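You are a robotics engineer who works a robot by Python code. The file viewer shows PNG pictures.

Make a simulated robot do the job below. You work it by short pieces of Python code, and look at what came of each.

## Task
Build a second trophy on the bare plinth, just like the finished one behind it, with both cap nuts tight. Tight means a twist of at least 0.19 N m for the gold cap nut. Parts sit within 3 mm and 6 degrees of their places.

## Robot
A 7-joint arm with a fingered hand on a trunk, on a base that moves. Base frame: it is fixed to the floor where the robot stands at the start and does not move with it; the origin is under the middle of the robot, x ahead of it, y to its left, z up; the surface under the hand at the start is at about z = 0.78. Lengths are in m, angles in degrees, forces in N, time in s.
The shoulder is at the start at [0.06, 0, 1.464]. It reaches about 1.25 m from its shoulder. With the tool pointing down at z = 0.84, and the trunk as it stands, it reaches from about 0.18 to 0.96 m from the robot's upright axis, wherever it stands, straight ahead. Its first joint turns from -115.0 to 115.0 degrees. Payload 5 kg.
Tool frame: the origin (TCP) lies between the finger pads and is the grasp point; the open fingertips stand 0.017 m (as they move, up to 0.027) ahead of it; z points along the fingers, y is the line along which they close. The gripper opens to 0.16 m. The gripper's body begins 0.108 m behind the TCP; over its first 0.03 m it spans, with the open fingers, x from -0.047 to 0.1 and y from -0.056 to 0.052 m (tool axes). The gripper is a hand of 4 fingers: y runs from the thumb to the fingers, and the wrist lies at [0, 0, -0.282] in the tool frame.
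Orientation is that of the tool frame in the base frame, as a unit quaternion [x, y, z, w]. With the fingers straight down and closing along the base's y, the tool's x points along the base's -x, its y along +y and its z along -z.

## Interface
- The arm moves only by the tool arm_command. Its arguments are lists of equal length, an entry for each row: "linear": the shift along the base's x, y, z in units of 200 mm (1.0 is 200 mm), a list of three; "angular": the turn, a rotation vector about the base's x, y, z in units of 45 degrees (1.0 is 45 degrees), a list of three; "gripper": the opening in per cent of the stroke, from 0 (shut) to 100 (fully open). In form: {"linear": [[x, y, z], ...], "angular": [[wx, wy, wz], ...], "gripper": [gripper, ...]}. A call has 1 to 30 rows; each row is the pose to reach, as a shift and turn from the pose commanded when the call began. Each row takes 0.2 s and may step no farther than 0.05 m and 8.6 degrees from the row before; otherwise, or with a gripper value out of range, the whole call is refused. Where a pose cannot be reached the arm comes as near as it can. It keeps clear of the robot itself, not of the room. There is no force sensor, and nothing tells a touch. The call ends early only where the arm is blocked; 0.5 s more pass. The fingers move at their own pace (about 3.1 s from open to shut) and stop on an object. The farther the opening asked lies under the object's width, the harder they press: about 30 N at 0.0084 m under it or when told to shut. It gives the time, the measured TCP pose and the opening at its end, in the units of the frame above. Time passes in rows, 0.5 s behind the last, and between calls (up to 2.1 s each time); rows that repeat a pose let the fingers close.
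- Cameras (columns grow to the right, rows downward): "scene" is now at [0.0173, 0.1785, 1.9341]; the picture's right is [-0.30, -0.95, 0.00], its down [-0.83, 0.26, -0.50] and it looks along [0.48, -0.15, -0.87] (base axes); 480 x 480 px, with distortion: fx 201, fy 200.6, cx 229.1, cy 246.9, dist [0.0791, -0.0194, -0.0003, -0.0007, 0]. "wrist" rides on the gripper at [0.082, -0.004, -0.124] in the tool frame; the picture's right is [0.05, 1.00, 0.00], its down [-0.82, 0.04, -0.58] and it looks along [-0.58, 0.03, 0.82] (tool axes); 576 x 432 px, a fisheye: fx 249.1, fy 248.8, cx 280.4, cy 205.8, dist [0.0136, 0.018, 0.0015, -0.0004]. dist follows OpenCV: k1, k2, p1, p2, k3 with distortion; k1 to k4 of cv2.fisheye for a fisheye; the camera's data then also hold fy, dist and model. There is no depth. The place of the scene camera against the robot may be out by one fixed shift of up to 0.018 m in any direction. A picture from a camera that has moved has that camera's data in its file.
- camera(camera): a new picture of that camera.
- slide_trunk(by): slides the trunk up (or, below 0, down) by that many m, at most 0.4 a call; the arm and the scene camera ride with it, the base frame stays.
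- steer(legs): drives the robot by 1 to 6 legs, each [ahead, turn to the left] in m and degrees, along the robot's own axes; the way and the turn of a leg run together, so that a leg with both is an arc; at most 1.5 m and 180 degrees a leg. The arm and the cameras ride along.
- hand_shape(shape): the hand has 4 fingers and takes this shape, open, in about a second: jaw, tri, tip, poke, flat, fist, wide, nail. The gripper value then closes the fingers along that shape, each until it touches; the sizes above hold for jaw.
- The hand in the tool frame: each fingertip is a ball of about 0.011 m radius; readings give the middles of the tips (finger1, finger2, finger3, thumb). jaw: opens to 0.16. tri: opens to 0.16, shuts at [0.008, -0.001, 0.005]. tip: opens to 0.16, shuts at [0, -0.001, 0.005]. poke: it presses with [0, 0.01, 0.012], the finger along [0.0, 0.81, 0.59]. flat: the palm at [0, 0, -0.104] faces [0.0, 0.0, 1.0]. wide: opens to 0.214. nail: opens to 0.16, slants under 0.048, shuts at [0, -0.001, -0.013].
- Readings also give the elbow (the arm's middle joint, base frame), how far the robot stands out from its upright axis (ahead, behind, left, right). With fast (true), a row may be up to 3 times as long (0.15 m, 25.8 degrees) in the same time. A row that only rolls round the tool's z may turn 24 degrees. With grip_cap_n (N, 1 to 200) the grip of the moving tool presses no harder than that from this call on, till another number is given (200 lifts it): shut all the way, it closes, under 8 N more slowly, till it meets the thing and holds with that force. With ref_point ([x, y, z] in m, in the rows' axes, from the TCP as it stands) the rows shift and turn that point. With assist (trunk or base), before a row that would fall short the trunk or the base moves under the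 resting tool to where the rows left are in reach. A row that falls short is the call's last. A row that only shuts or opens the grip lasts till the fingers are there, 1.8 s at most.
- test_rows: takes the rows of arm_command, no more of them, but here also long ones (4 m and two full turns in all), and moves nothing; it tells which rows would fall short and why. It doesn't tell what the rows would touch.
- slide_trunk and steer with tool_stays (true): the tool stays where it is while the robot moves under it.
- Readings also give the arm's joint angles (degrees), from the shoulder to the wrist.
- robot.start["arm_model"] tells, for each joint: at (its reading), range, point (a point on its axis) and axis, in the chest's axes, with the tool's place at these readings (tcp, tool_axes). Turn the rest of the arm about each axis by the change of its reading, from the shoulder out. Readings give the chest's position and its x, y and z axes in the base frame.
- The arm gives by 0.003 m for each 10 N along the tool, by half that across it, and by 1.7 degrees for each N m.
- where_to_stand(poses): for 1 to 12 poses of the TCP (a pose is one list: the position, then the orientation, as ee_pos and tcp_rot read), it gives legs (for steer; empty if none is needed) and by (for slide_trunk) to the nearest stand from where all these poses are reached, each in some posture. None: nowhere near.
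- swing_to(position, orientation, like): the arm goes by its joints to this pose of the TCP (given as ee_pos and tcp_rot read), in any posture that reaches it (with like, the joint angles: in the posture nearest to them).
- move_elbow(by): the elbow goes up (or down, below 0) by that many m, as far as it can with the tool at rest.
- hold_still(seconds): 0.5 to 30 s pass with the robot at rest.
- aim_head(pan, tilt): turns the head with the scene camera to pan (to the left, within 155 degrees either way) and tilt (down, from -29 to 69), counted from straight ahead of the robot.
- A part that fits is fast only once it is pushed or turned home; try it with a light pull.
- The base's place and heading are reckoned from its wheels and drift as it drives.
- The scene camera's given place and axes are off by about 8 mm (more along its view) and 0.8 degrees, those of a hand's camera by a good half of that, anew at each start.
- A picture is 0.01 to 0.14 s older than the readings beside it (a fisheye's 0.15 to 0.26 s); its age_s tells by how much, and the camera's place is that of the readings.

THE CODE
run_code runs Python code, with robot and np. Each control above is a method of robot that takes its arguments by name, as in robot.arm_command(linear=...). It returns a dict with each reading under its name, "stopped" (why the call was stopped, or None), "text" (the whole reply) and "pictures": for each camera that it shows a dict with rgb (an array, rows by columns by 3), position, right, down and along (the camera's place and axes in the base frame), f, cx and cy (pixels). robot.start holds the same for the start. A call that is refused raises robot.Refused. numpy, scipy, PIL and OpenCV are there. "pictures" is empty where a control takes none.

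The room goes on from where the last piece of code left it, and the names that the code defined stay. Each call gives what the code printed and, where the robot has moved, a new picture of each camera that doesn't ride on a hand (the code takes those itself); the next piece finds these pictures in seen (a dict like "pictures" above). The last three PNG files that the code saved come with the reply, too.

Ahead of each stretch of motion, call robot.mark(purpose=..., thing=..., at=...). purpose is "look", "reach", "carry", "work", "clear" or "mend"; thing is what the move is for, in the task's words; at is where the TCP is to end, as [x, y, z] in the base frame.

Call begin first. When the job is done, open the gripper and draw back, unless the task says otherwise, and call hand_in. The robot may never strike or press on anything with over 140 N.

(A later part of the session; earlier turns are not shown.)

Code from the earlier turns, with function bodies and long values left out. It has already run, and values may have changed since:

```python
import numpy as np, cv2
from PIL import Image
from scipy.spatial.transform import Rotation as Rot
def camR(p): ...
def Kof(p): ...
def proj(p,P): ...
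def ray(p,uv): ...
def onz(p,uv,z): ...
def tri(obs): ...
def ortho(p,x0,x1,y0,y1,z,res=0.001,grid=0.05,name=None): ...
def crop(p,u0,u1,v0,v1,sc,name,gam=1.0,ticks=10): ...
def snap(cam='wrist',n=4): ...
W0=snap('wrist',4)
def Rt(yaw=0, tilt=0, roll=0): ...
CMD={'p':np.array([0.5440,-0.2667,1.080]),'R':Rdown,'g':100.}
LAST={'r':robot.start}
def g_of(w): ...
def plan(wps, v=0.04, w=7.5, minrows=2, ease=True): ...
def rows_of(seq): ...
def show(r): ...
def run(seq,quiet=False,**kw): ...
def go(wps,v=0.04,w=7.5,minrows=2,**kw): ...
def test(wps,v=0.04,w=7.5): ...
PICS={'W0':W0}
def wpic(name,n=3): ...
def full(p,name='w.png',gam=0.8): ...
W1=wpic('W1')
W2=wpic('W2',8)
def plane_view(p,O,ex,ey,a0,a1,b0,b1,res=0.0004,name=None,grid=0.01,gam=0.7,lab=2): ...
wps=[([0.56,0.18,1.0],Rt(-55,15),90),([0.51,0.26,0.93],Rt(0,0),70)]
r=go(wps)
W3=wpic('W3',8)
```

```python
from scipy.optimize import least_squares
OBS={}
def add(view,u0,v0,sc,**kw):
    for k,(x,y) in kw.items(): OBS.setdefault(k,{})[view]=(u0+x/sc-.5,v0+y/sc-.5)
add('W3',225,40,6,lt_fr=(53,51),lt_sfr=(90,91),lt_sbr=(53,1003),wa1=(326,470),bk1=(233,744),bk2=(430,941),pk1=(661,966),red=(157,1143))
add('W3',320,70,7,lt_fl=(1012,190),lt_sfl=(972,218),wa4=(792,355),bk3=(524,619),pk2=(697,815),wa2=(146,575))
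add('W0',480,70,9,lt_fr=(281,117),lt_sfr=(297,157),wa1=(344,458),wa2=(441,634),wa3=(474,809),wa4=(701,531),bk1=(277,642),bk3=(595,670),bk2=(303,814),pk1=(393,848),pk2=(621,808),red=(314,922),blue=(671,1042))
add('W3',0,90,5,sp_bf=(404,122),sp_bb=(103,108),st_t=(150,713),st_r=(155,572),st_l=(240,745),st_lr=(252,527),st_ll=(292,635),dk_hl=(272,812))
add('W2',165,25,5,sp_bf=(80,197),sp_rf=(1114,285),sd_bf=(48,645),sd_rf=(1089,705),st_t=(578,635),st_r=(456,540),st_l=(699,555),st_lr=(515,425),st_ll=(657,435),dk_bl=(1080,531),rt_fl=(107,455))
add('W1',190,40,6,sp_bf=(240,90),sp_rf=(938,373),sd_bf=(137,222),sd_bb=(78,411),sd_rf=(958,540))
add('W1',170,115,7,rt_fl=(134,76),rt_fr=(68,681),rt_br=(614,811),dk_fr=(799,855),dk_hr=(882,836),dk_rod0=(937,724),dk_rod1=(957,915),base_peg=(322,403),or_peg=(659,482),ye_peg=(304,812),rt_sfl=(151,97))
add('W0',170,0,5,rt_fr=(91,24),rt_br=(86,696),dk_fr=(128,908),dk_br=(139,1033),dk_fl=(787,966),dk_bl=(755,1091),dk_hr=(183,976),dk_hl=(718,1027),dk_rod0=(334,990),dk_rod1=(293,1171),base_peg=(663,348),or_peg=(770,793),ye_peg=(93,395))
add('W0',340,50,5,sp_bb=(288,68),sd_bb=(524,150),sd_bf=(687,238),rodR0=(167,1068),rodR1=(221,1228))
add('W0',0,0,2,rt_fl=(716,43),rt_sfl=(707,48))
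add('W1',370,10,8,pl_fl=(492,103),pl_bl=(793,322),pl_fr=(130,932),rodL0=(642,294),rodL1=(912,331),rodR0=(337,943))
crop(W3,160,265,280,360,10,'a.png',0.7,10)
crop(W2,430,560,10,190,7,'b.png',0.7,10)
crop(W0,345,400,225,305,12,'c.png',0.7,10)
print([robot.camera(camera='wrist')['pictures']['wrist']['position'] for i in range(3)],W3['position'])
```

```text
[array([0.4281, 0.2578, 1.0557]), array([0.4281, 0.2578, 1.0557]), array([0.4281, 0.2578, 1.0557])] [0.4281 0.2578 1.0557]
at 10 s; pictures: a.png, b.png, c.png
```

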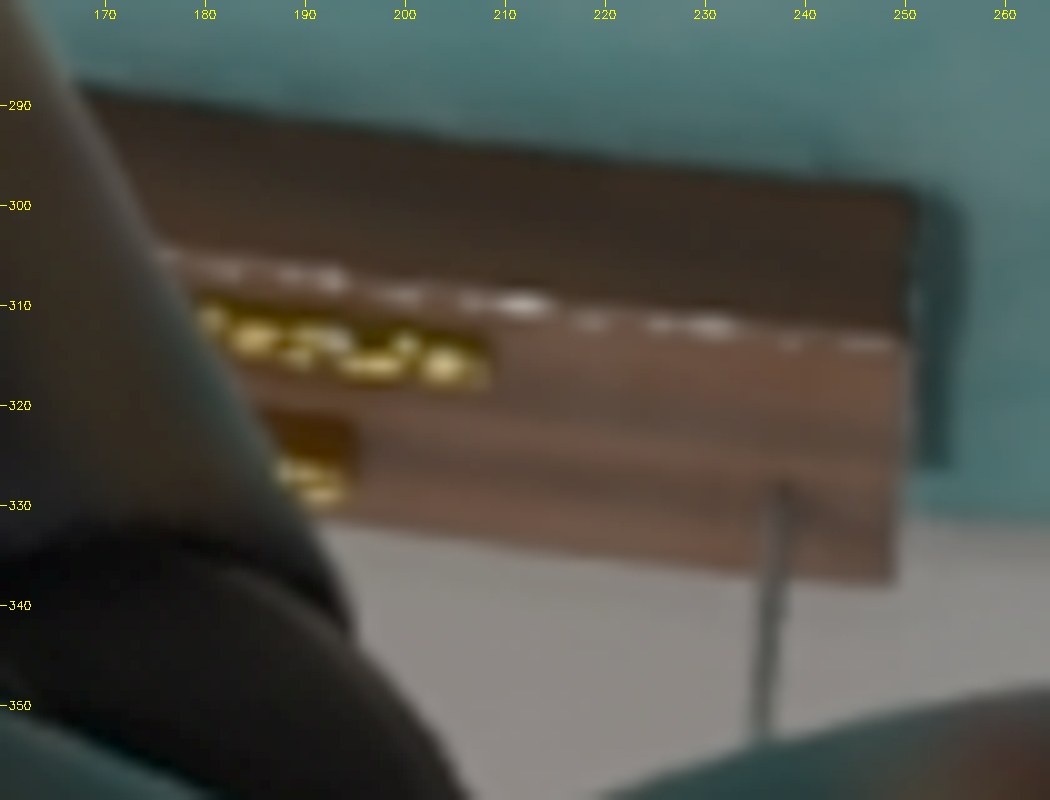

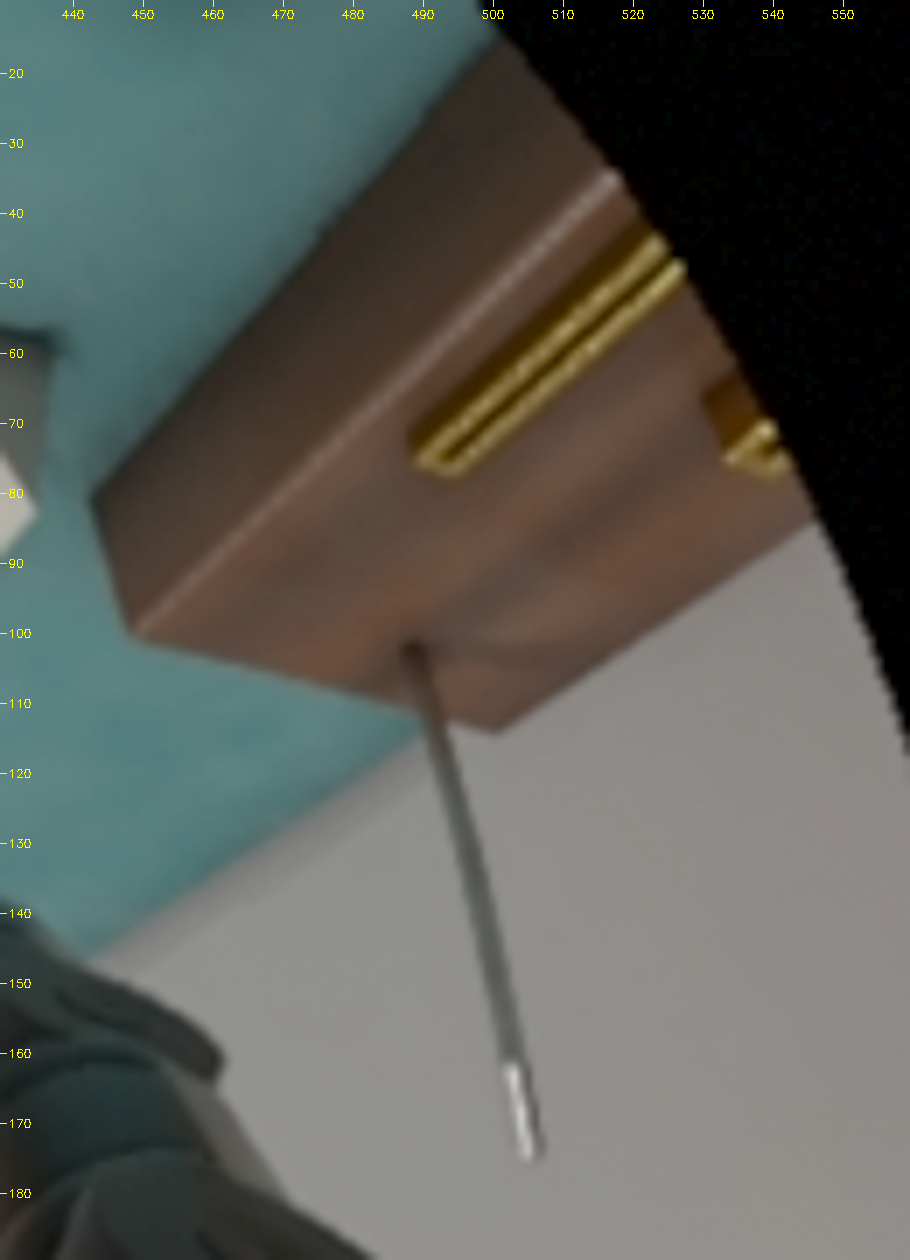

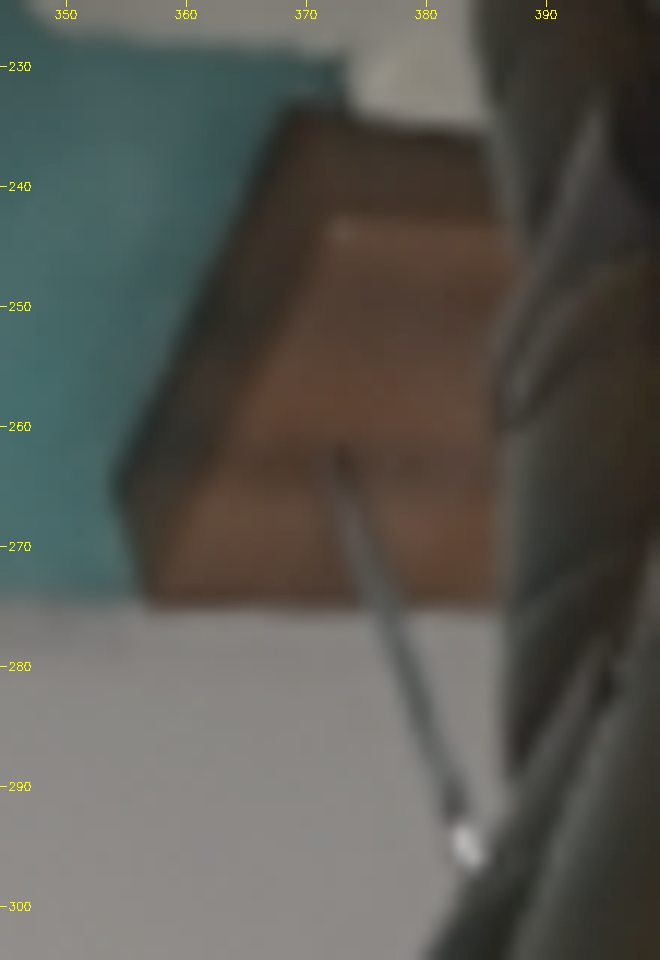

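```python
add('W3',160,280,10,pl_fl=(905,346),pl_bl=(896,586),rodL0=(781,490))
add('W2',430,10,7,pl_fr=(132,636),pl_br=(498,736),rodR0=(414,652),rodR1=(531,1158))
add('W0',345,225,12,pl_fr=(337,226),pl_br=(146,608),rodR0=(339,460),rodR1=(476,862))
HE0t=np.array([0.082,-0.0044,-0.124]); HE0R=Rot.from_rotvec(np.radians([-28.17,-26.78,84.07]))
def tool_prior(p):
    Ra=Rot.from_matrix(camR(p).T)*HE0R.inv(); ta=p['position']-Ra.apply(HE0t)
    Rb=Rot.from_quat(p['r']['tcp_rot']); tb=np.array(p['r']['ee_pos'])
    Rc=p['cmd']['R']; tc=p['cmd']['p']
    w=[.38,.38,.24] if np.linalg.norm(tb-tc)<0.003 else [.5,.5,0]
    return Rot.concatenate([Ra,Rb,Rc]).mean(w), w[0]*ta+w[1]*tb+w[2]*tc
HE=np.zeros(6); DV={}; PT={}
def cam_of(p,Rtool,ttool,he):
    Rc=Rtool*Rot.from_rotvec(he[3:])*HE0R; M=Rc.as_matrix()
    q=dict(p); q['position']=ttool+Rtool.apply(HE0t+he[:3]); q['right'],q['down'],q['along']=M[:,0],M[:,1],M[:,2]; q['Rtool']=Rtool; q['ttool']=ttool
    return q
def C(name,he=None,dv=None):
    p=PICS[name]
    if 'prior' not in p: p['prior']=tool_prior(p)
    R,t=p['prior']; he=HE if he is None else he; dv=DV.get(name,np.zeros(6)) if dv is None else dv
    return cam_of(p,Rot.from_rotvec(dv[3:])*R,t+dv[:3],he)
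SAMEZ=[['lt_fr','lt_fl','rt_fl','rt_fr','rt_br'],['wa1','wa2','wa3','wa4'],['bk1','bk2','bk3','pk1','pk2'],['red','blue'],['sp_bf','sp_bb','sp_rf','pl_fl','pl_fr','pl_bl','pl_br'],['sd_bf','sd_bb','sd_rf'],['dk_fr','dk_br','dk_fl','dk_bl','dk_hr','dk_hl'],['rodL1','rodR1'],['lt_sfr','lt_sfl','lt_sbr','rt_sfl'],['rodL0','rodR0']]
VERT=[('rodL0','rodL1'),('rodR0','rodR1'),('dk_rod0','dk_rod1')]
def BA(verbose=True,sig=0.45,sp=0.0005,sr=0.10):
    global HE
    views=sorted({v for o in OBS.values() for v in o}); 
    for k,o in OBS.items():
        if k not in PT:
            if len(o)>1: PT[k]=tri([(C(v),uv) for v,uv in o.items()])[0]
            else:
                g=[g for g in SAMEZ if k in g]
                z=[PT[j][2] for j in (g[0] if g else []) if j in PT]
                if not z: z=[tri([(C(v),uv) for v,uv in OBS[j].items()])[0][2] for j in (g[0] if g else []) if len(OBS.get(j,{}))>1]
                if z: v,uv=list(o.items())[0]; PT[k]=onz(C(v),uv,np.mean(z))[0]
    names=[k for k in OBS if k in PT]; idx={k:i for i,k in enumerate(names)}; nv=len(views)
    byv={v:([idx[k] for k in names if v in OBS[k]],np.array([OBS[k][v] for k in names if v in OBS[k]])) for v in views}
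    def f(x,det=False):
        he=x[:6]; dv=x[6:6+6*nv].reshape(nv,6); P=x[6+6*nv:].reshape(-1,3); res=[];D={}
        for i,v in enumerate(views):
            e=proj(C(v,he,dv[i]),P[byv[v][0]])-byv[v][1]; D[v]=e
            n=np.linalg.norm(e,axis=1,keepdims=True)/sig; res.append((e/sig/(1+(n/2.5)**2)**.25).ravel())
        if det: return D
        res+= [he[:3]/0.003,he[3:]/np.radians(0.35),(dv[:,:3]/sp).ravel(),(dv[:,3:]/np.radians(sr)).ravel()]
        for g in SAMEZ:
            z=P[[idx[k] for k in g if k in idx],2]
            if len(z): res.append((z-z.mean())/0.0002)
        for a,b in VERT:
            if a in idx and b in idx: res.append((P[idx[a],:2]-P[idx[b],:2])/0.0004)
        return np.concatenate(res)
    x0=np.r_[HE,np.concatenate([DV.get(v,np.zeros(6)) for v in views]),np.concatenate([PT[k] for k in names])]
    s=least_squares(f,x0,x_scale=0.001,method='lm'); x=s.x
    cov=np.linalg.inv(s.jac.T@s.jac); sd=np.sqrt(np.diag(cov))
    HE=x[:6]
    for i,v in enumerate(views): DV[v]=x[6+6*i:12+6*i]
    for k in names: PT[k]=x[6+6*nv:].reshape(-1,3)[idx[k]]
    print('HE mm',HE[:3]*1000,'deg',np.degrees(HE[3:]),'sd',sd[:3]*1000,np.degrees(sd[3:6]),'cost',round(2*s.cost,1),'dof',len(s.fun)-len(x))
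    D=f(x,True)
    for v in views:
        n=np.linalg.norm(D[v],axis=1)
        if verbose or n.max()>1.2: print(v,np.round(DV[v][:3]*1000,2),np.round(np.degrees(DV[v][3:]),2),'rms %.2f'%np.sqrt((n**2).mean()),[(names[byv[v][0][i]],np.round(D[v][i],1).tolist()) for i in np.where(n>1.0)[0]])
    return {k:sd[6+6*nv:].reshape(-1,3)[idx[k]] for k in names}
SD=BA()
for k in PT: print(k,PT[k],np.round(SD[k]*1000,1))
```

```text
HE mm [-1.4593 -0.6643 -6.091 ] deg [-0.5686 -0.502   0.0318] sd [0.8313 0.8339 1.4471] [0.0909 0.0913 0.0991] cost 103.0 dof 90
W0 [-0.27  0.05 -0.28] [ 0.02  0.06 -0.12] rms 0.63 [('rodR1', [0.8, 3.2])]
W1 [ 0.64 -0.23  0.1 ] [-0.05 -0.1   0.28] rms 0.45 [('sd_bb', [-0.2, 1.3])]
W2 [-0.36  0.43  0.36] [-0.03 -0.03 -0.08] rms 0.50 []
W3 [-0.01 -0.25 -0.19] [-0.02  0.   -0.07] rms 0.36 [('st_t', [-1.0, 0.9])]
lt_fr [0.4289 0.2103 0.7903] [0.9 0.9 1.6]
lt_sfr [0.4361 0.217  0.7923] [0.9 0.9 1.9]
lt_sbr [0.6271 0.2038 0.7922] [1.4 1.  1.9]
wa1 [0.5017 0.2598 0.8018] [1.  0.9 2. ]
bk1 [0.5502 0.2448 0.8149] [1.1 0.9 1.8]
bk2 [0.5921 0.2843 0.8149] [1.2 1.  1.8]
pk1 [0.596  0.332  0.8149] [1.2 1.1 1.8]
red [0.6012 0.2346 0.8672] [1.2 0.9 1.8]
lt_fl [0.4474 0.4877 0.7903] [1.2 1.7 1.6]
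lt_sfl [0.4542 0.4787 0.7922] [1.2 1.8 1.9]
wa4 [0.4841 0.4406 0.8018] [1.1 1.7 2. ]
bk3 [0.5329 0.3942 0.8149] [1.2 1.3 1.8]
pk2 [0.568  0.4419 0.8149] [1.3 1.6 1.8]
wa2 [0.537  0.3316 0.8018] [1.1 1.1 2. ]
wa3 [0.5835 0.3837 0.8018] [1.6 3.  2. ]
blue [0.6161 0.439  0.8672] [1.7 3.7 1.8]
sp_bf [0.4806 0.0275 0.8214] [0.8 0.8 1.4]
sp_bb [ 0.4612 -0.086   0.8215] [0.9 0.9 1.4]
st_t [ 0.5963 -0.0546  0.9068] [0.9 2.  1.7]
st_r [ 0.5653 -0.0472  0.8855] [0.8 1.7 1.7]
st_l [ 0.627  -0.0584  0.8836] [0.9 1.9 1.7]
st_lr [ 0.5779 -0.0532  0.8472] [0.8 1.8 1.8]
st_ll [ 0.6159 -0.059   0.8473] [0.9 2.  1.9]
dk_hl [ 0.7427 -0.1896  0.8142] [1.2 1.1 1.6]
sp_rf [ 0.7332 -0.0137  0.8215] [1.  1.  1.4]
sd_bf [ 0.4773 -0.006   0.9264] [0.8 0.8 1.4]
sd_rf [ 0.7233 -0.045   0.9263] [0.9 1.  1.4]
dk_bl [ 0.7733 -0.1703  0.8142] [1.2 1.2 1.6]
rt_fl [ 0.4039 -0.1497  0.7903] [1.  0.9 1.6]
sd_bb [ 0.467  -0.0651  0.9262] [0.9 1.  1.4]
rt_fr [ 0.3847 -0.4155  0.7903] [1.2 1.2 1.6]
rt_br [ 0.6202 -0.432   0.7903] [1.2 1.3 1.6]
dk_fr [ 0.6967 -0.4178  0.8142] [1.3 1.3 1.6]
dk_hr [ 0.7271 -0.3996  0.8142] [1.3 1.3 1.6]
dk_rod0 [ 0.7318 -0.3395  0.8138] [1.4 1.1 2.5]
dk_rod1 [ 0.7318 -0.3395  0.9178] [1.4 1.1 2. ]
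base_peg [ 0.49   -0.2356  0.8373] [1.  0.9 2.5]
or_peg [ 0.6012 -0.2029  0.9029] [1.  0.8 2.1]
ye_peg [ 0.5013 -0.3922  0.8667] [1.1 1.6 3.1]
rt_sfl [ 0.4094 -0.1566  0.7922] [1.  0.9 1.9]
dk_br [ 0.7556 -0.4217  0.8142] [1.6 1.4 1.6]
dk_fl [ 0.7133 -0.1665  0.8142] [1.4 1.2 1.6]
rodR0 [ 0.9037 -0.0186  0.8248] [1.3 1.  1.5]
rodR1 [ 0.9037 -0.0186  0.9352] [1.3 1.1 1.5]
pl_fl [0.8584 0.2196 0.8215] [1.5 1.1 1.4]
pl_bl [0.9755 0.2108 0.8214] [1.9 1.3 1.4]
pl_fr [ 0.8402 -0.0373  0.8214] [1.1 1.  1.4]
rodL0 [0.92   0.191  0.8248] [1.6 1.1 1.6]
rodL1 [0.92   0.191  0.9352] [1.6 1.1 1.6]
pl_br [ 0.9555 -0.046   0.8215] [1.6 1.3 1.4]
at 10 s; pictures: none, as the robot has not moved
```

```python
def draw(p,u0,u1,v0,v1,sc,curves,name,gam=0.6,ticks=10):
    im=crop(p,u0,u1,v0,v1,sc,None,gam,ticks)
    for cv,col in curves:
        uv=proj(p,cv); xy=(uv-[u0,v0]+.5)*sc
        if len(xy)==1: cv2.drawMarker(im,tuple(np.round(xy[0]).astype(int).tolist()),col,cv2.MARKER_CROSS,9,1)
        else: cv2.polylines(im,[np.round(xy*8).astype(np.int32)],False,col,1,cv2.LINE_AA,3)
    if name: Image.fromarray(im).save(name)
    return im
def sphere(p,c,r):
    d=c-p['position']; L=np.linalg.norm(d); d/=L; a=np.cross(d,[0.3,0.5,0.8]); a/=np.linalg.norm(a); b=np.cross(d,a)
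    t=np.linspace(0,2*np.pi,40)[:,None]; return c-d*r*r/L+r*np.sqrt(1-(r/L)**2)*(np.cos(t)*a+np.sin(t)*b)
def tips(p): return [p['ttool']+p['Rtool'].apply(t) for t in p['r']['fingertips']]
c=C('W3'); c0=C('W3',np.zeros(6))
for nm,box in (('a.png',(120,220,150,250)),('b.png',(345,445,150,250))):
    im=draw(c,*box,9,[(sphere(c,t,0.011),(0,255,0)) for t in tips(c)],None)
    for t in tips(c0):
        xy=(proj(c0,sphere(c0,t,0.011))-[box[0],box[2]]+.5)*9; cv2.polylines(im,[np.round(xy).astype(np.int32)],False,(255,0,0),1,cv2.LINE_AA)
    Image.fromarray(im).save(nm)
c=C('W1'); draw(c,365,465,125,245,8,[(sphere(c,t,0.011),(0,255,0)) for t in tips(c)],'c.png');
```

```text
at 10 s; pictures: a.png, b.png, c.png
```

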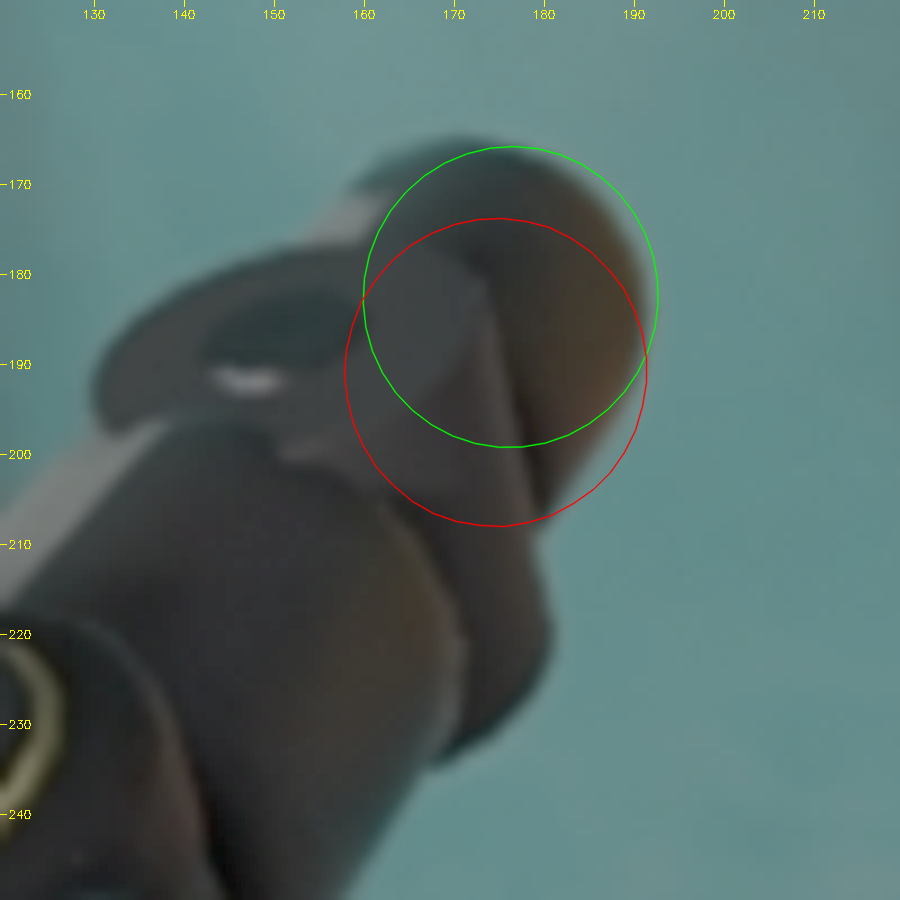

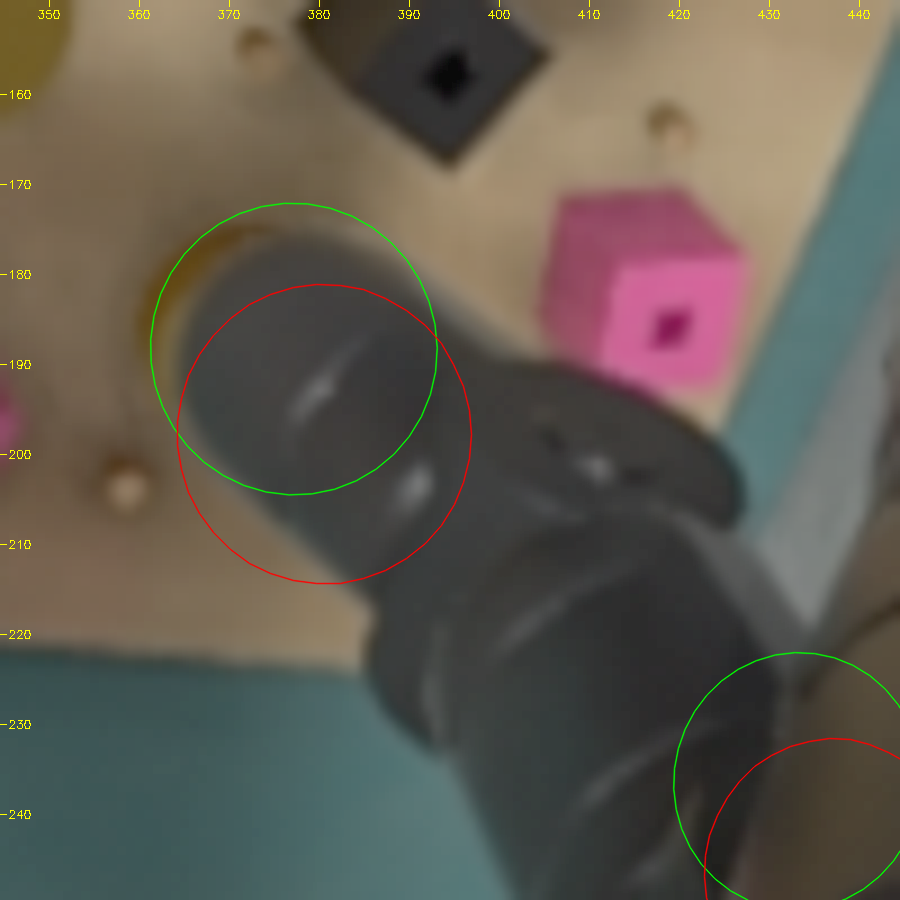

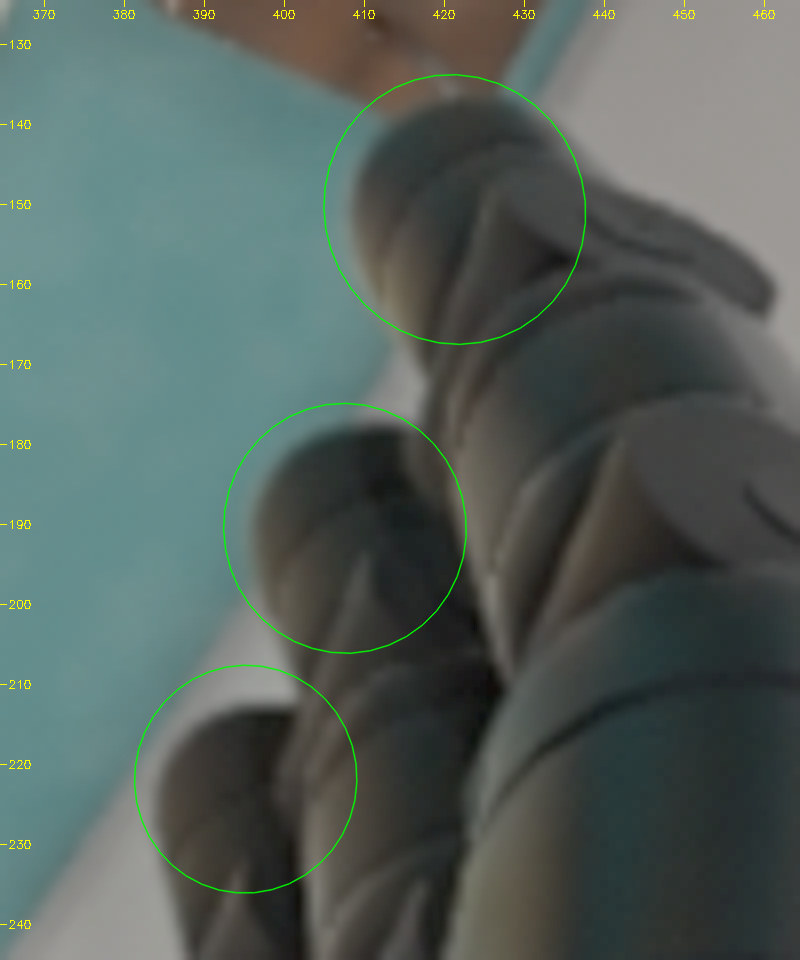

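```python
c=C('W3')
def top(p,x0,x1,y0,y1,z,res=0.0003,name='a.png',grid=0.01,gam=0.7,lab=2):
    # picture: up=+x, left=+y ; labels in mm (columns show -y)
    return plane_view(p,[0,0,z],[0,-1,0],[1,0,0],-y1,-y0,x0,x1,res,name,grid,gam,lab)
top(c,0.42,0.65,0.19,0.50,0.801,0.0003,'a.png'); top(c,0.42,0.65,0.19,0.50,0.8145,0.0003,'b.png')
print('back edge',onz(C('W0'),[(186,262),(260,271),(355,275)],0.785), onz(C('W1'),[(354,258),(400,180),(440,120),(490,15)],0.785))
print('W3 edges',onz(c,[(260,331.5),(300,333),(351,333),(400,262),(440,178),(481,79)],0.785))
```

```text
back edge [[ 0.966  -0.4977  0.785 ]
 [ 0.9853 -0.2964  0.785 ]
 [ 1.0013 -0.0298  0.785 ]] [[ 0.9638 -0.4932  0.785 ]
 [ 0.9703 -0.1738  0.785 ]
 [ 1.0038  0.0218  0.785 ]
 [ 1.0307  0.3333  0.785 ]]
W3 edges [[1.0135 0.2346 0.785 ]
 [1.0192 0.3346 0.785 ]
 [1.0326 0.4717 0.785 ]
 [0.7465 0.4928 0.785 ]
 [0.5688 0.4967 0.785 ]
 [0.4186 0.5132 0.785 ]]
at 10 s; pictures: a.png, b.png
```

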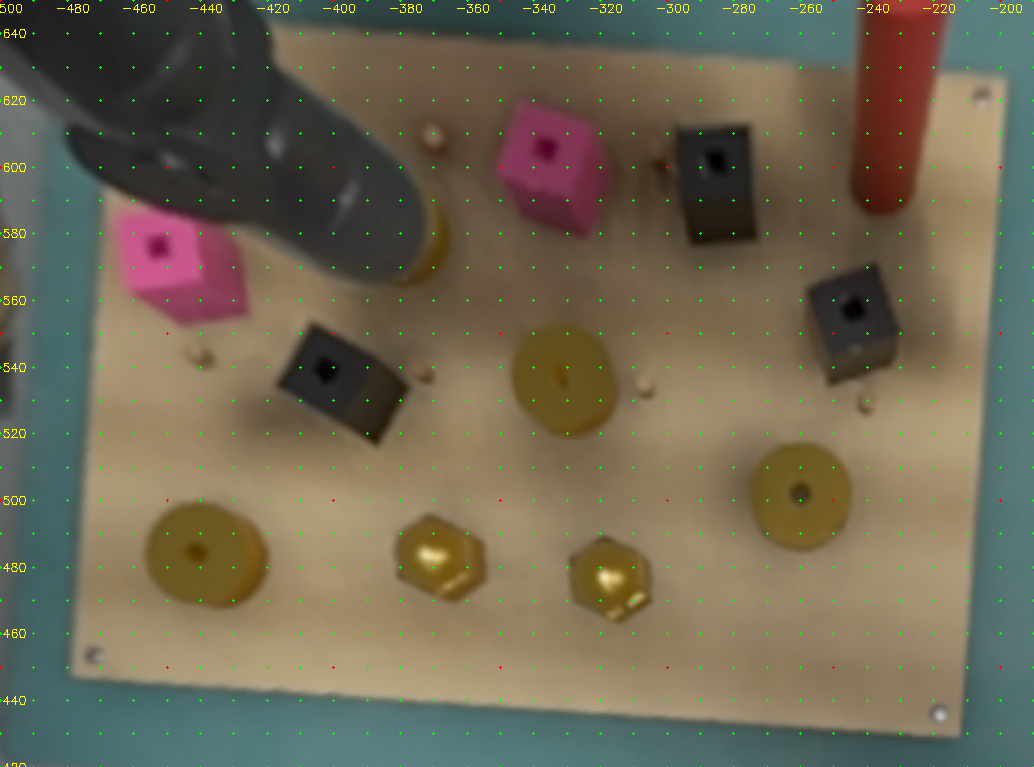

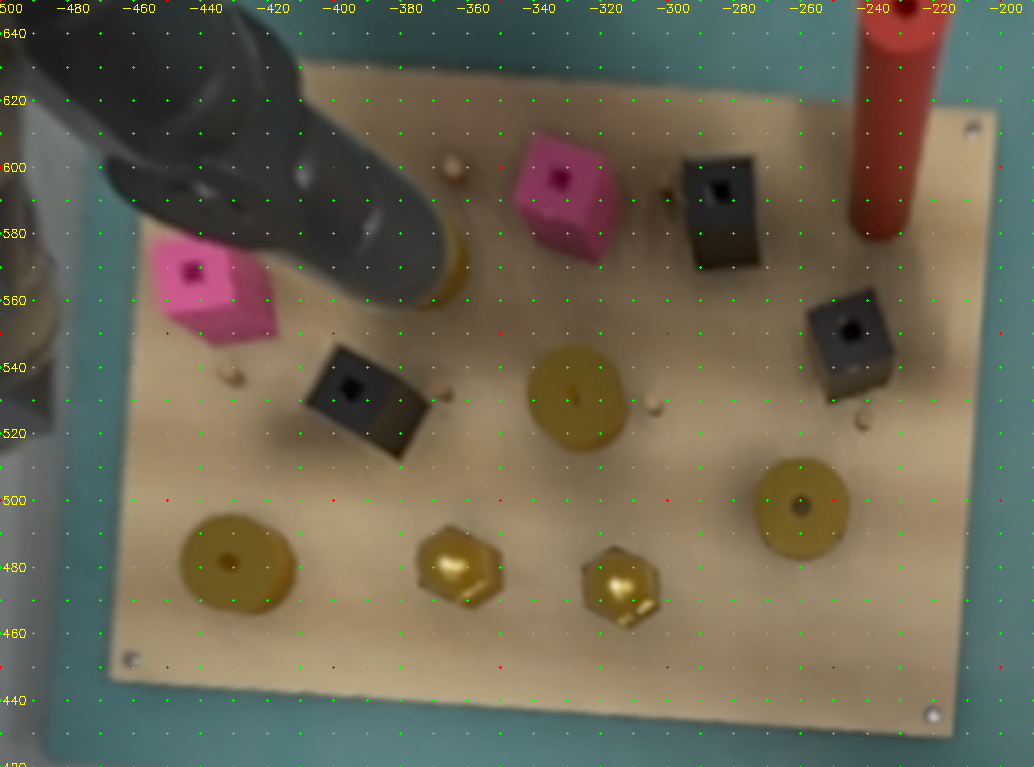

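```python
robot.mark(purpose='reach',thing='gold washer',at=[0.502,0.260,0.807])
r=robot.hand_shape(shape='tip'); print(r['fingertips'],r['opening']); LAST['r']=r; CMD['g']=100.
wps=[([0.505,0.26,0.91],Rt(70),55),([0.502,0.260,0.852],Rt(125),g_of(0.042))]
test(wps)
r=go(wps); print(r['text'])
W4=wpic('W4',4); full(W4)
```

```text
[[0.0304, 0.1244, -0.0145], [0.0, 0.0892, 0.0068], [-0.0296, 0.1243, -0.0136], [0.001, -0.0878, 0.0056]] 0.1587
18 every row is in reach
fingertips at the last pose, as now bent (base frame): [[0.418, 0.164, 0.867], [0.428, 0.208, 0.845], [0.383, 0.213, 0.866], [0.574, 0.31, 0.846]]
t 14.9 pos [0.5004, 0.2598, 0.8525] err mm [-1.6 -0.2  0.5] rot err [-0.05  0.15  0.23] open 0.0393 stopped None q [-22.7, 70.1, 8.2, 112.0, -102.8, 7.8, -86.8]
time: 14.9
ee_pos: [0.5004, 0.2598, 0.8525]
tcp_rot: [0.888, -0.46, -0.001, 0.001]
opening: 0.0393
shape: tip
fingertips: [[0.0295, 0.1235, -0.013], [-0.0002, 0.0242, 0.0038], [-0.0308, 0.1225, -0.0131], [-0.0001, -0.0311, 0.0029]]
joint angles: [-22.7, 70.1, 8.2, 112.0, -102.8, 7.8, -86.8]
elbow: [0.5046, 0.191, 1.5928]
joints allow a turn about the tool's z of: [290.0, -150.0]
trunk travel left (down, up): [-0.819, 0.171]
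robot x, y, heading: [-0.0012, -0.0003, -0.1]
stands out: [0.602, 0.31, 0.35, 0.35]
chest position: [0.0002, -0.0001, 1.4626]
chest axes: [[1.0, 0.0, -0.0001], [0.0, 1.0, -0.0001], [0.0001, 0.0001, 1.0]]
head pan, tilt: [-17.7, 60.0]
at 15 s; pictures: scene, w.png
```

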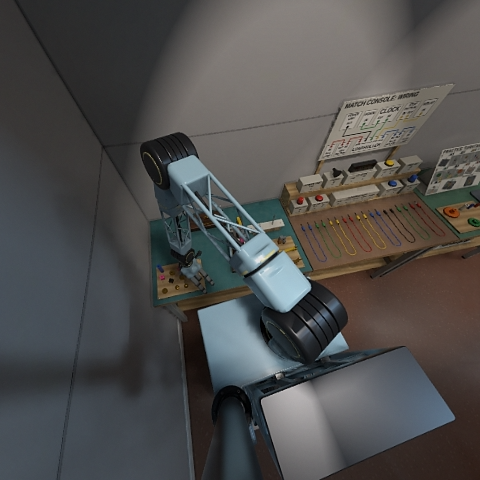

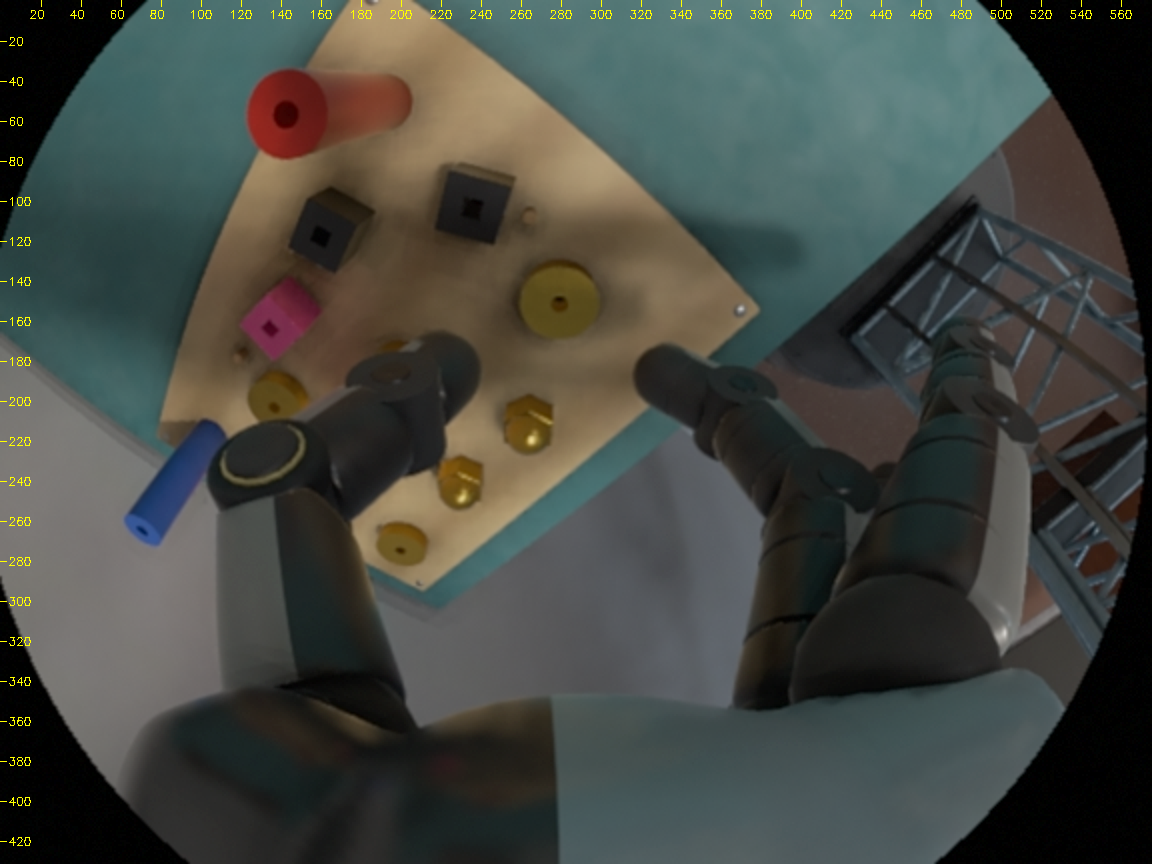

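```python
r=robot.camera(camera='wrist'); print({k:v for k,v in r.items() if k!='pictures'})
r=robot.hold_still(seconds=0.5); LAST['r']=r; show(r); print(r['fingertips'])
W4=wpic('W4',6); c=C('W4')
draw(c,170,400,110,260,5,[(sphere(c,t,0.011),(0,255,0)) for t in tips(c)]+[([PT[k]],(255,0,0)) for k in PT],'a.png')
crop(W4,55,285,20,300,4,'b.png',0.7,10)
```

```text
{'stopped': None, 'text': 'taken', 'taken': ''}
t 15.4 pos [0.5003, 0.26, 0.8527] err mm [-1.7  0.   0.7] rot err [-0.1   0.31  0.08] open 0.0412 stopped None q [-22.6, 70.1, 8.3, 112.0, -102.8, 7.9, -86.6]
[[0.0295, 0.1235, -0.013], [0.0002, 0.0319, 0.0057], [-0.0299, 0.1253, -0.0156], [-0.0005, -0.0343, 0.0034]]
at 15 s; pictures: scene, a.png, b.png
```

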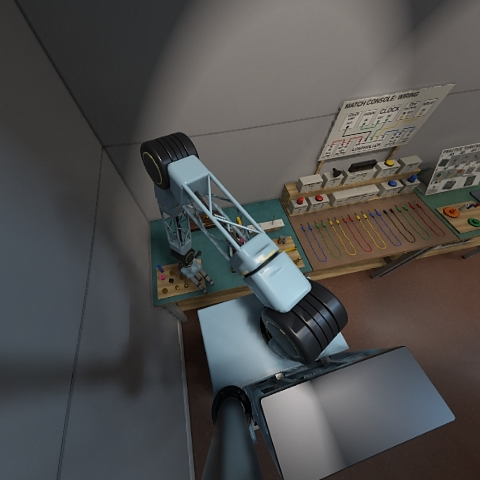

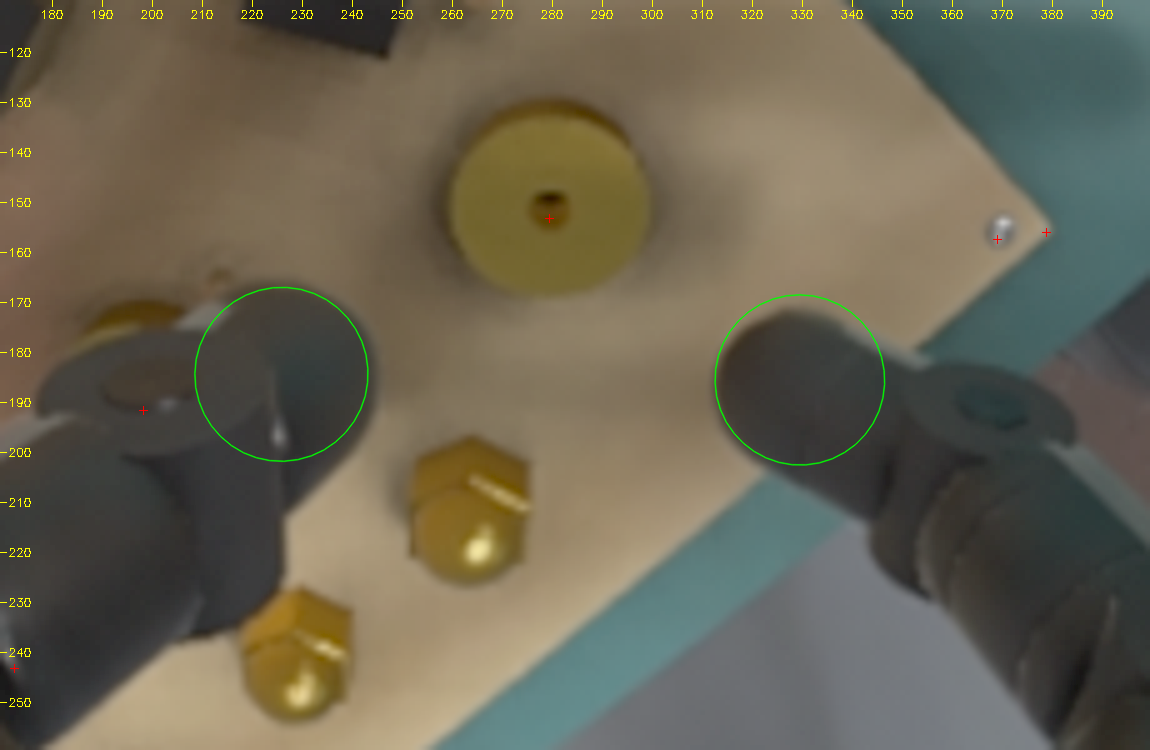

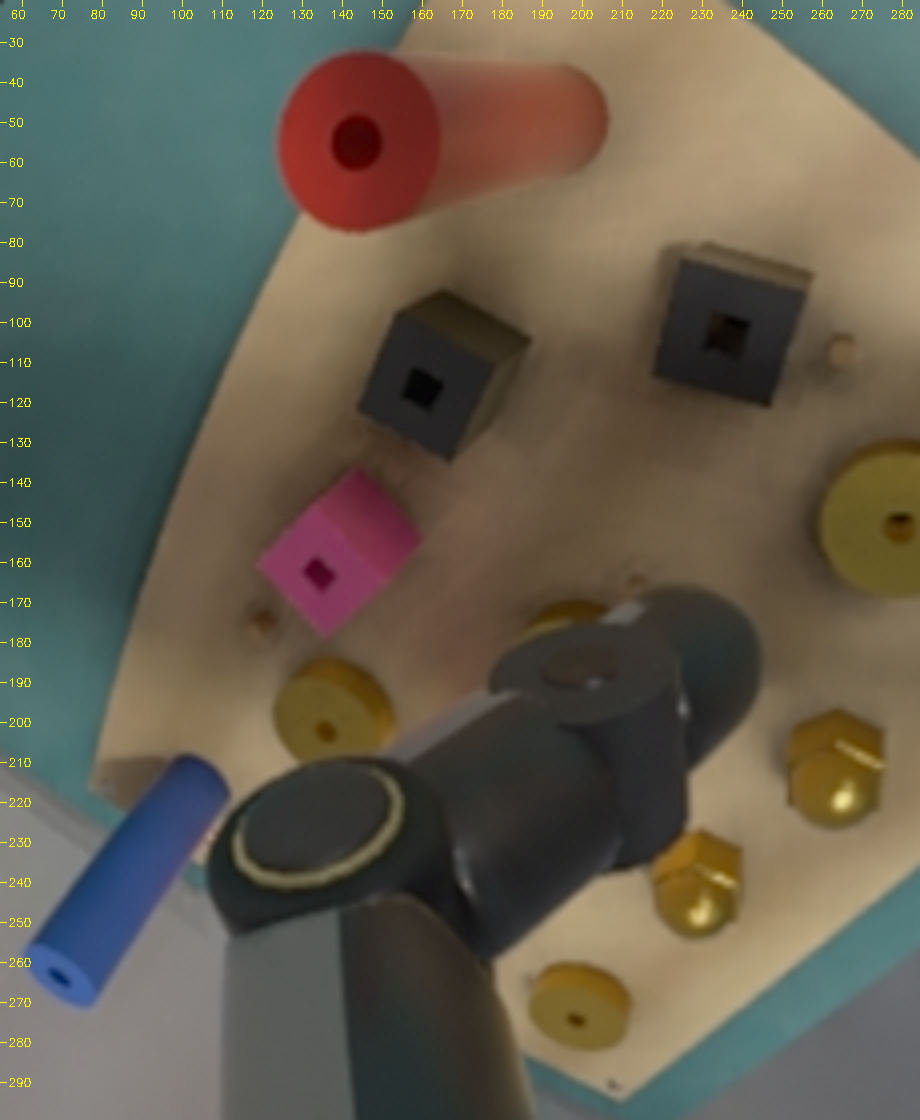

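```python
add('W4',170,110,5,wa1=(550,209),lt_fr=(1056,227),lt_sfr=(1000,231))
add('W4',55,20,4,red=(357,143),bk1=(728,335),bk2=(423,388),pk1=(319,574),wa3=(326,732),wa4=(576,1020),blue=(59,976),lt_fl=(625,1101),lt_sfl=(613,1084))
OBS['rodR1'].pop('W0')
SD=BA()
for k in ['wa1','wa2','wa3','wa4','lt_fr','lt_sfr','bk1','red','blue','pl_fl','rodL0','rodL1','rodR0','rodR1']: print(k,PT[k],np.round(SD[k]*1000,1))
from scipy.ndimage import map_coordinates, gaussian_filter
def edge_pts(p,P3,T3,half=3.0,pol=None,minmag=4,sm=0.5):
    # P3: model points, T3: tangents; returns image edge points along normals
    img=p.get('_f')
    if img is None: img=p['_f']=np.stack([gaussian_filter(p['rgb'][...,i].astype(float),sm) for i in range(3)],-1)
    uv=proj(p,P3); t=proj(p,P3+T3*1e-4)-uv; t/=np.linalg.norm(t,axis=1,keepdims=True); n=np.c_[t[:,1],-t[:,0]]
    s=np.arange(-half-1,half+1.01,0.25); prof=0
    for o in (-0.7,0,0.7):
        xy=uv[:,None]+n[:,None]*s[None,:,None]+t[:,None]*o
        prof=prof+np.stack([map_coordinates(img[...,i],[xy[...,1],xy[...,0]],order=3,mode='nearest') for i in range(3)],-1)/3
    g=np.linalg.norm(prof[:,4:]-prof[:,:-4],axis=2); sg=s[2:-2]
    i=np.argmax(g[:,1:-1],1)+1; k=np.arange(len(i)); a,b,c_=g[k,i-1],g[k,i],g[k,i+1]
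    ok=(b>=a)&(b>=c_)&(b>minmag); off=sg[i]+0.25*0.5*(a-c_)/np.where(np.abs(a-2*b+c_)>1e-9,a-2*b+c_,-1)
    return uv+n*off[:,None],n,ok,b
def fit(model,x0,sig0,cams,halfs=(4,2.5,1.5),minmag=4,show=None,sig=0.3):
    # model(x,cam,i)-> list of (P3,T3); x0 prior with sig0
    x=np.array(x0,float); x0=x.copy(); sig0=np.array(sig0,float)
    for h in halfs:
        E=[]
        for i,cam in enumerate(cams):
            m=model(x,cam,i); P=np.vstack([a for a,b in m]); T=np.vstack([b for a,b in m]); E.append(edge_pts(cam,P,T,h,minmag=minmag))
        def f(x):
            res=[(x-x0)/sig0]
            for i,cam in enumerate(cams):
                P=np.vstack([a for a,b in model(x,cam,i)]); e,n,ok,mg=E[i]; d=((proj(cam,P)-e)*n).sum(1)[ok]/sig
                res.append(0.6*d/(1+(d/1.5)**2)**.4)
            return np.concatenate(res)
        s=least_squares(f,x,x_scale=np.minimum(sig0,np.maximum(sig0*0+1e-3,sig0*0.1))); x=s.x
    sd=np.sqrt(np.diag(np.linalg.inv(s.jac.T@s.jac))); ds=[]
    for i,cam in enumerate(cams):
        P=np.vstack([a for a,b in model(x,cam,i)]); e,n,ok,mg=E[i]; ds.append(((proj(cam,P)-e)*n).sum(1)[ok])
    ds=np.concatenate(ds); print('fit',np.round(x,5).tolist(),'sd',np.round(sd,5).tolist(),'n',len(ds),'med %.2f'%np.median(np.abs(ds)))
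    if show:
        ims=[]
        for i,cam in enumerate(cams):
            m=model(x,cam,i); uv=proj(cam,np.vstack([a for a,b in m])); u0,v0=np.maximum(uv.min(0)-14,0).astype(int); u1,v1=np.minimum(uv.max(0)+14,[576,432]).astype(int)
            sc=int(max(2,min(10,900/(v1-v0),1200/len(cams)/(u1-u0)))); im=crop(cam,u0,u1,v0,v1,sc,None,0.65)
            for q in uv: cv2.circle(im,tuple(np.round((q-[u0,v0]+.5)*sc).astype(int).tolist()),1,(0,255,0),-1)
            ims.append(im)
        H=max(i.shape[0] for i in ims); Image.fromarray(np.hstack([np.pad(i,((0,H-i.shape[0]),(0,4),(0,0))) for i in ims])).save(show)
    return x
def circ(c,r,a0=0,a1=360,n=36,R=None):
    a=np.radians(np.linspace(a0,a1,n,endpoint=(a1-a0<360))); P=np.c_[np.cos(a),np.sin(a),0*a]*r; T=np.c_[-np.sin(a),np.cos(a),0*a]
    if R is not None: P=R.apply(P); T=R.apply(T)
    return np.array(c)+P,T
def line(a,b,n=10,t0=0.08,t1=0.92):
    a=np.array(a,float);b=np.array(b,float); t=np.linspace(t0,t1,n)[:,None]; return a+(b-a)*t,np.tile((b-a)/np.linalg.norm(b-a),(n,1))
def azim(cam,c): d=cam['position']-np.array(c); return np.degrees(np.arctan2(d[1],d[0]))
def m_wash(x,cam,i):
    a=azim(cam,x[:3]); return [circ(x[:3],x[3],a+95,a+265,24),circ(x[:3]-[0,0,x[4]],x[3],a-60,a+60,16),circ(x[:3],x[5],n=12)]
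x=fit(m_wash,np.r_[PT['wa1'],0.015,0.010,0.0031],[.002,.002,.002,.001,.003,.0005],[C('W3'),C('W4')],halfs=(2,1.5,1.5),show='a.png')
```

```text
HE mm [-2.1839 -0.8537 -5.726 ] deg [-0.5602 -0.4895  0.0651] sd [0.4972 0.4847 1.2194] [0.0763 0.0792 0.0944] cost 92.2 dof 112
W0 [-0.44  0.12 -0.31] [ 0.02  0.09 -0.13] rms 0.29 []
W1 [ 0.76 -0.22  0.12] [-0.05 -0.12  0.29] rms 0.46 [('sd_bb', [-0.1, 1.4])]
W2 [-0.19  0.4   0.36] [-0.03 -0.05 -0.05] rms 0.47 []
W3 [-0.06 -0.54  0.04] [-0.07  0.   -0.09] rms 0.39 [('st_t', [-1.1, 0.9])]
W4 [-0.07  0.23 -0.22] [ 0.02 -0.01  0.01] rms 0.19 []
wa1 [0.5024 0.2592 0.8017] [0.5 0.5 1.5]
wa2 [0.5377 0.3309 0.8016] [0.7 0.8 1.5]
wa3 [0.5843 0.3832 0.8016] [0.7 1.2 1.5]
wa4 [0.4849 0.4399 0.8017] [0.7 1.2 1.5]
lt_fr [0.4292 0.2094 0.7911] [0.5 0.5 1.4]
lt_sfr [0.4367 0.2165 0.7917] [0.5 0.5 1.5]
bk1 [0.551  0.244  0.8145] [0.5 0.5 1.5]
red [0.6019 0.2341 0.8671] [0.7 0.5 1.5]
blue [0.6167 0.4384 0.8671] [1.  2.4 1.6]
pl_fl [0.8583 0.2186 0.8218] [1.3 1.  1.2]
rodL0 [0.9196 0.19   0.8251] [1.4 1.  1.4]
rodL1 [0.9195 0.19   0.936 ] [1.4 1.  1.3]
rodR0 [ 0.9037 -0.0193  0.8251] [1.2 1.  1.3]
rodR1 [ 0.9037 -0.0193  0.936 ] [1.3 1.  1.3]
fit [0.50235, 0.25934, 0.80204, 0.0155, 0.0099, 0.00322] sd [7e-05, 9e-05, 0.00033, 0.00011, 0.00079, 0.0001] n 99 med 0.09
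at 15 s; pictures: a.png
```

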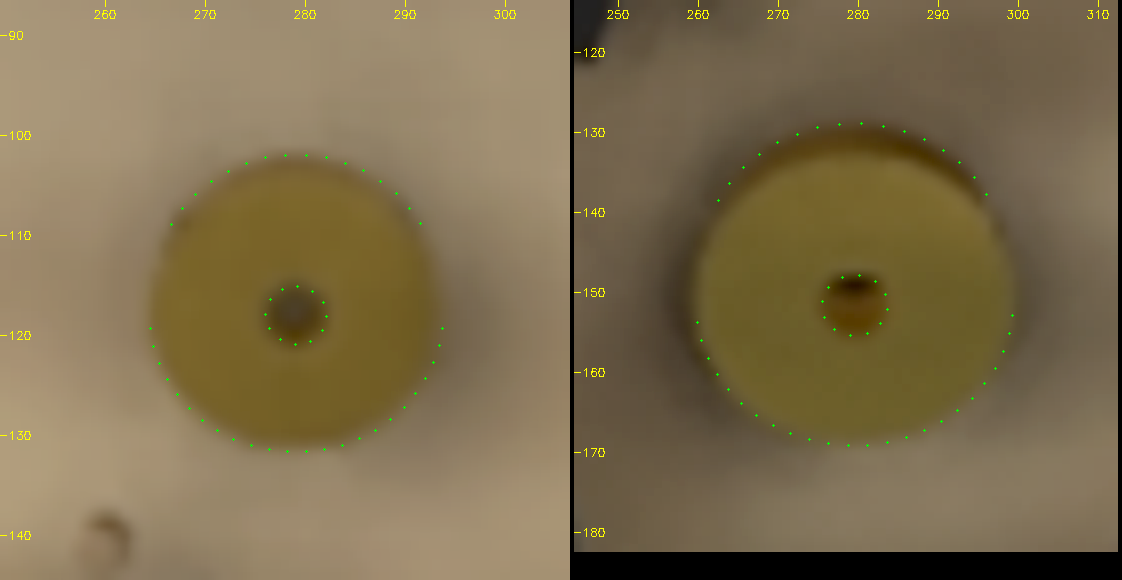

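```python
def pinch_at(P,R,z): 
    q=np.array([P[0],P[1],z])+R.apply([0,0.0012,0]); return q
R=Rt(125); tgt=pinch_at(x,R,0.8078)+[0.0012,0,0]
r=go([(tgt,R)],v=0.018)
W5=wpic('W5',2); c=C('W5'); print(c['ttool'])
xx=fit(m_wash,x,[.002,.002,.002,1e-5,1e-4,1e-5],[c],halfs=(3,1.5),show='a.png')
print('washer in tool',c['Rtool'].inv().apply(xx[:3]-c['ttool']),r['fingertips'])
```

```text
t 16.6 pos [0.5026, 0.2589, 0.8079] err mm [0.  0.2 0.1] rot err [0.   0.26 0.08] open 0.0413 stopped None q [-19.7, 75.7, 11.0, 108.2, -108.3, 11.1, -83.9]
[0.5019 0.259  0.8085]
fit [0.50335, 0.25825, 0.80281, 0.0155, 0.0099, 0.00322] sd [0.00021, 0.00024, 0.00051, 1e-05, 0.0001, 1e-05] n 52 med 0.11
washer in tool [ 0.0014 -0.0007  0.0056] [[0.0295, 0.1235, -0.013], [0.0002, 0.0319, 0.0057], [-0.0299, 0.1253, -0.0156], [0.0005, -0.0335, 0.0036]]
at 17 s; pictures: scene, a.png
```

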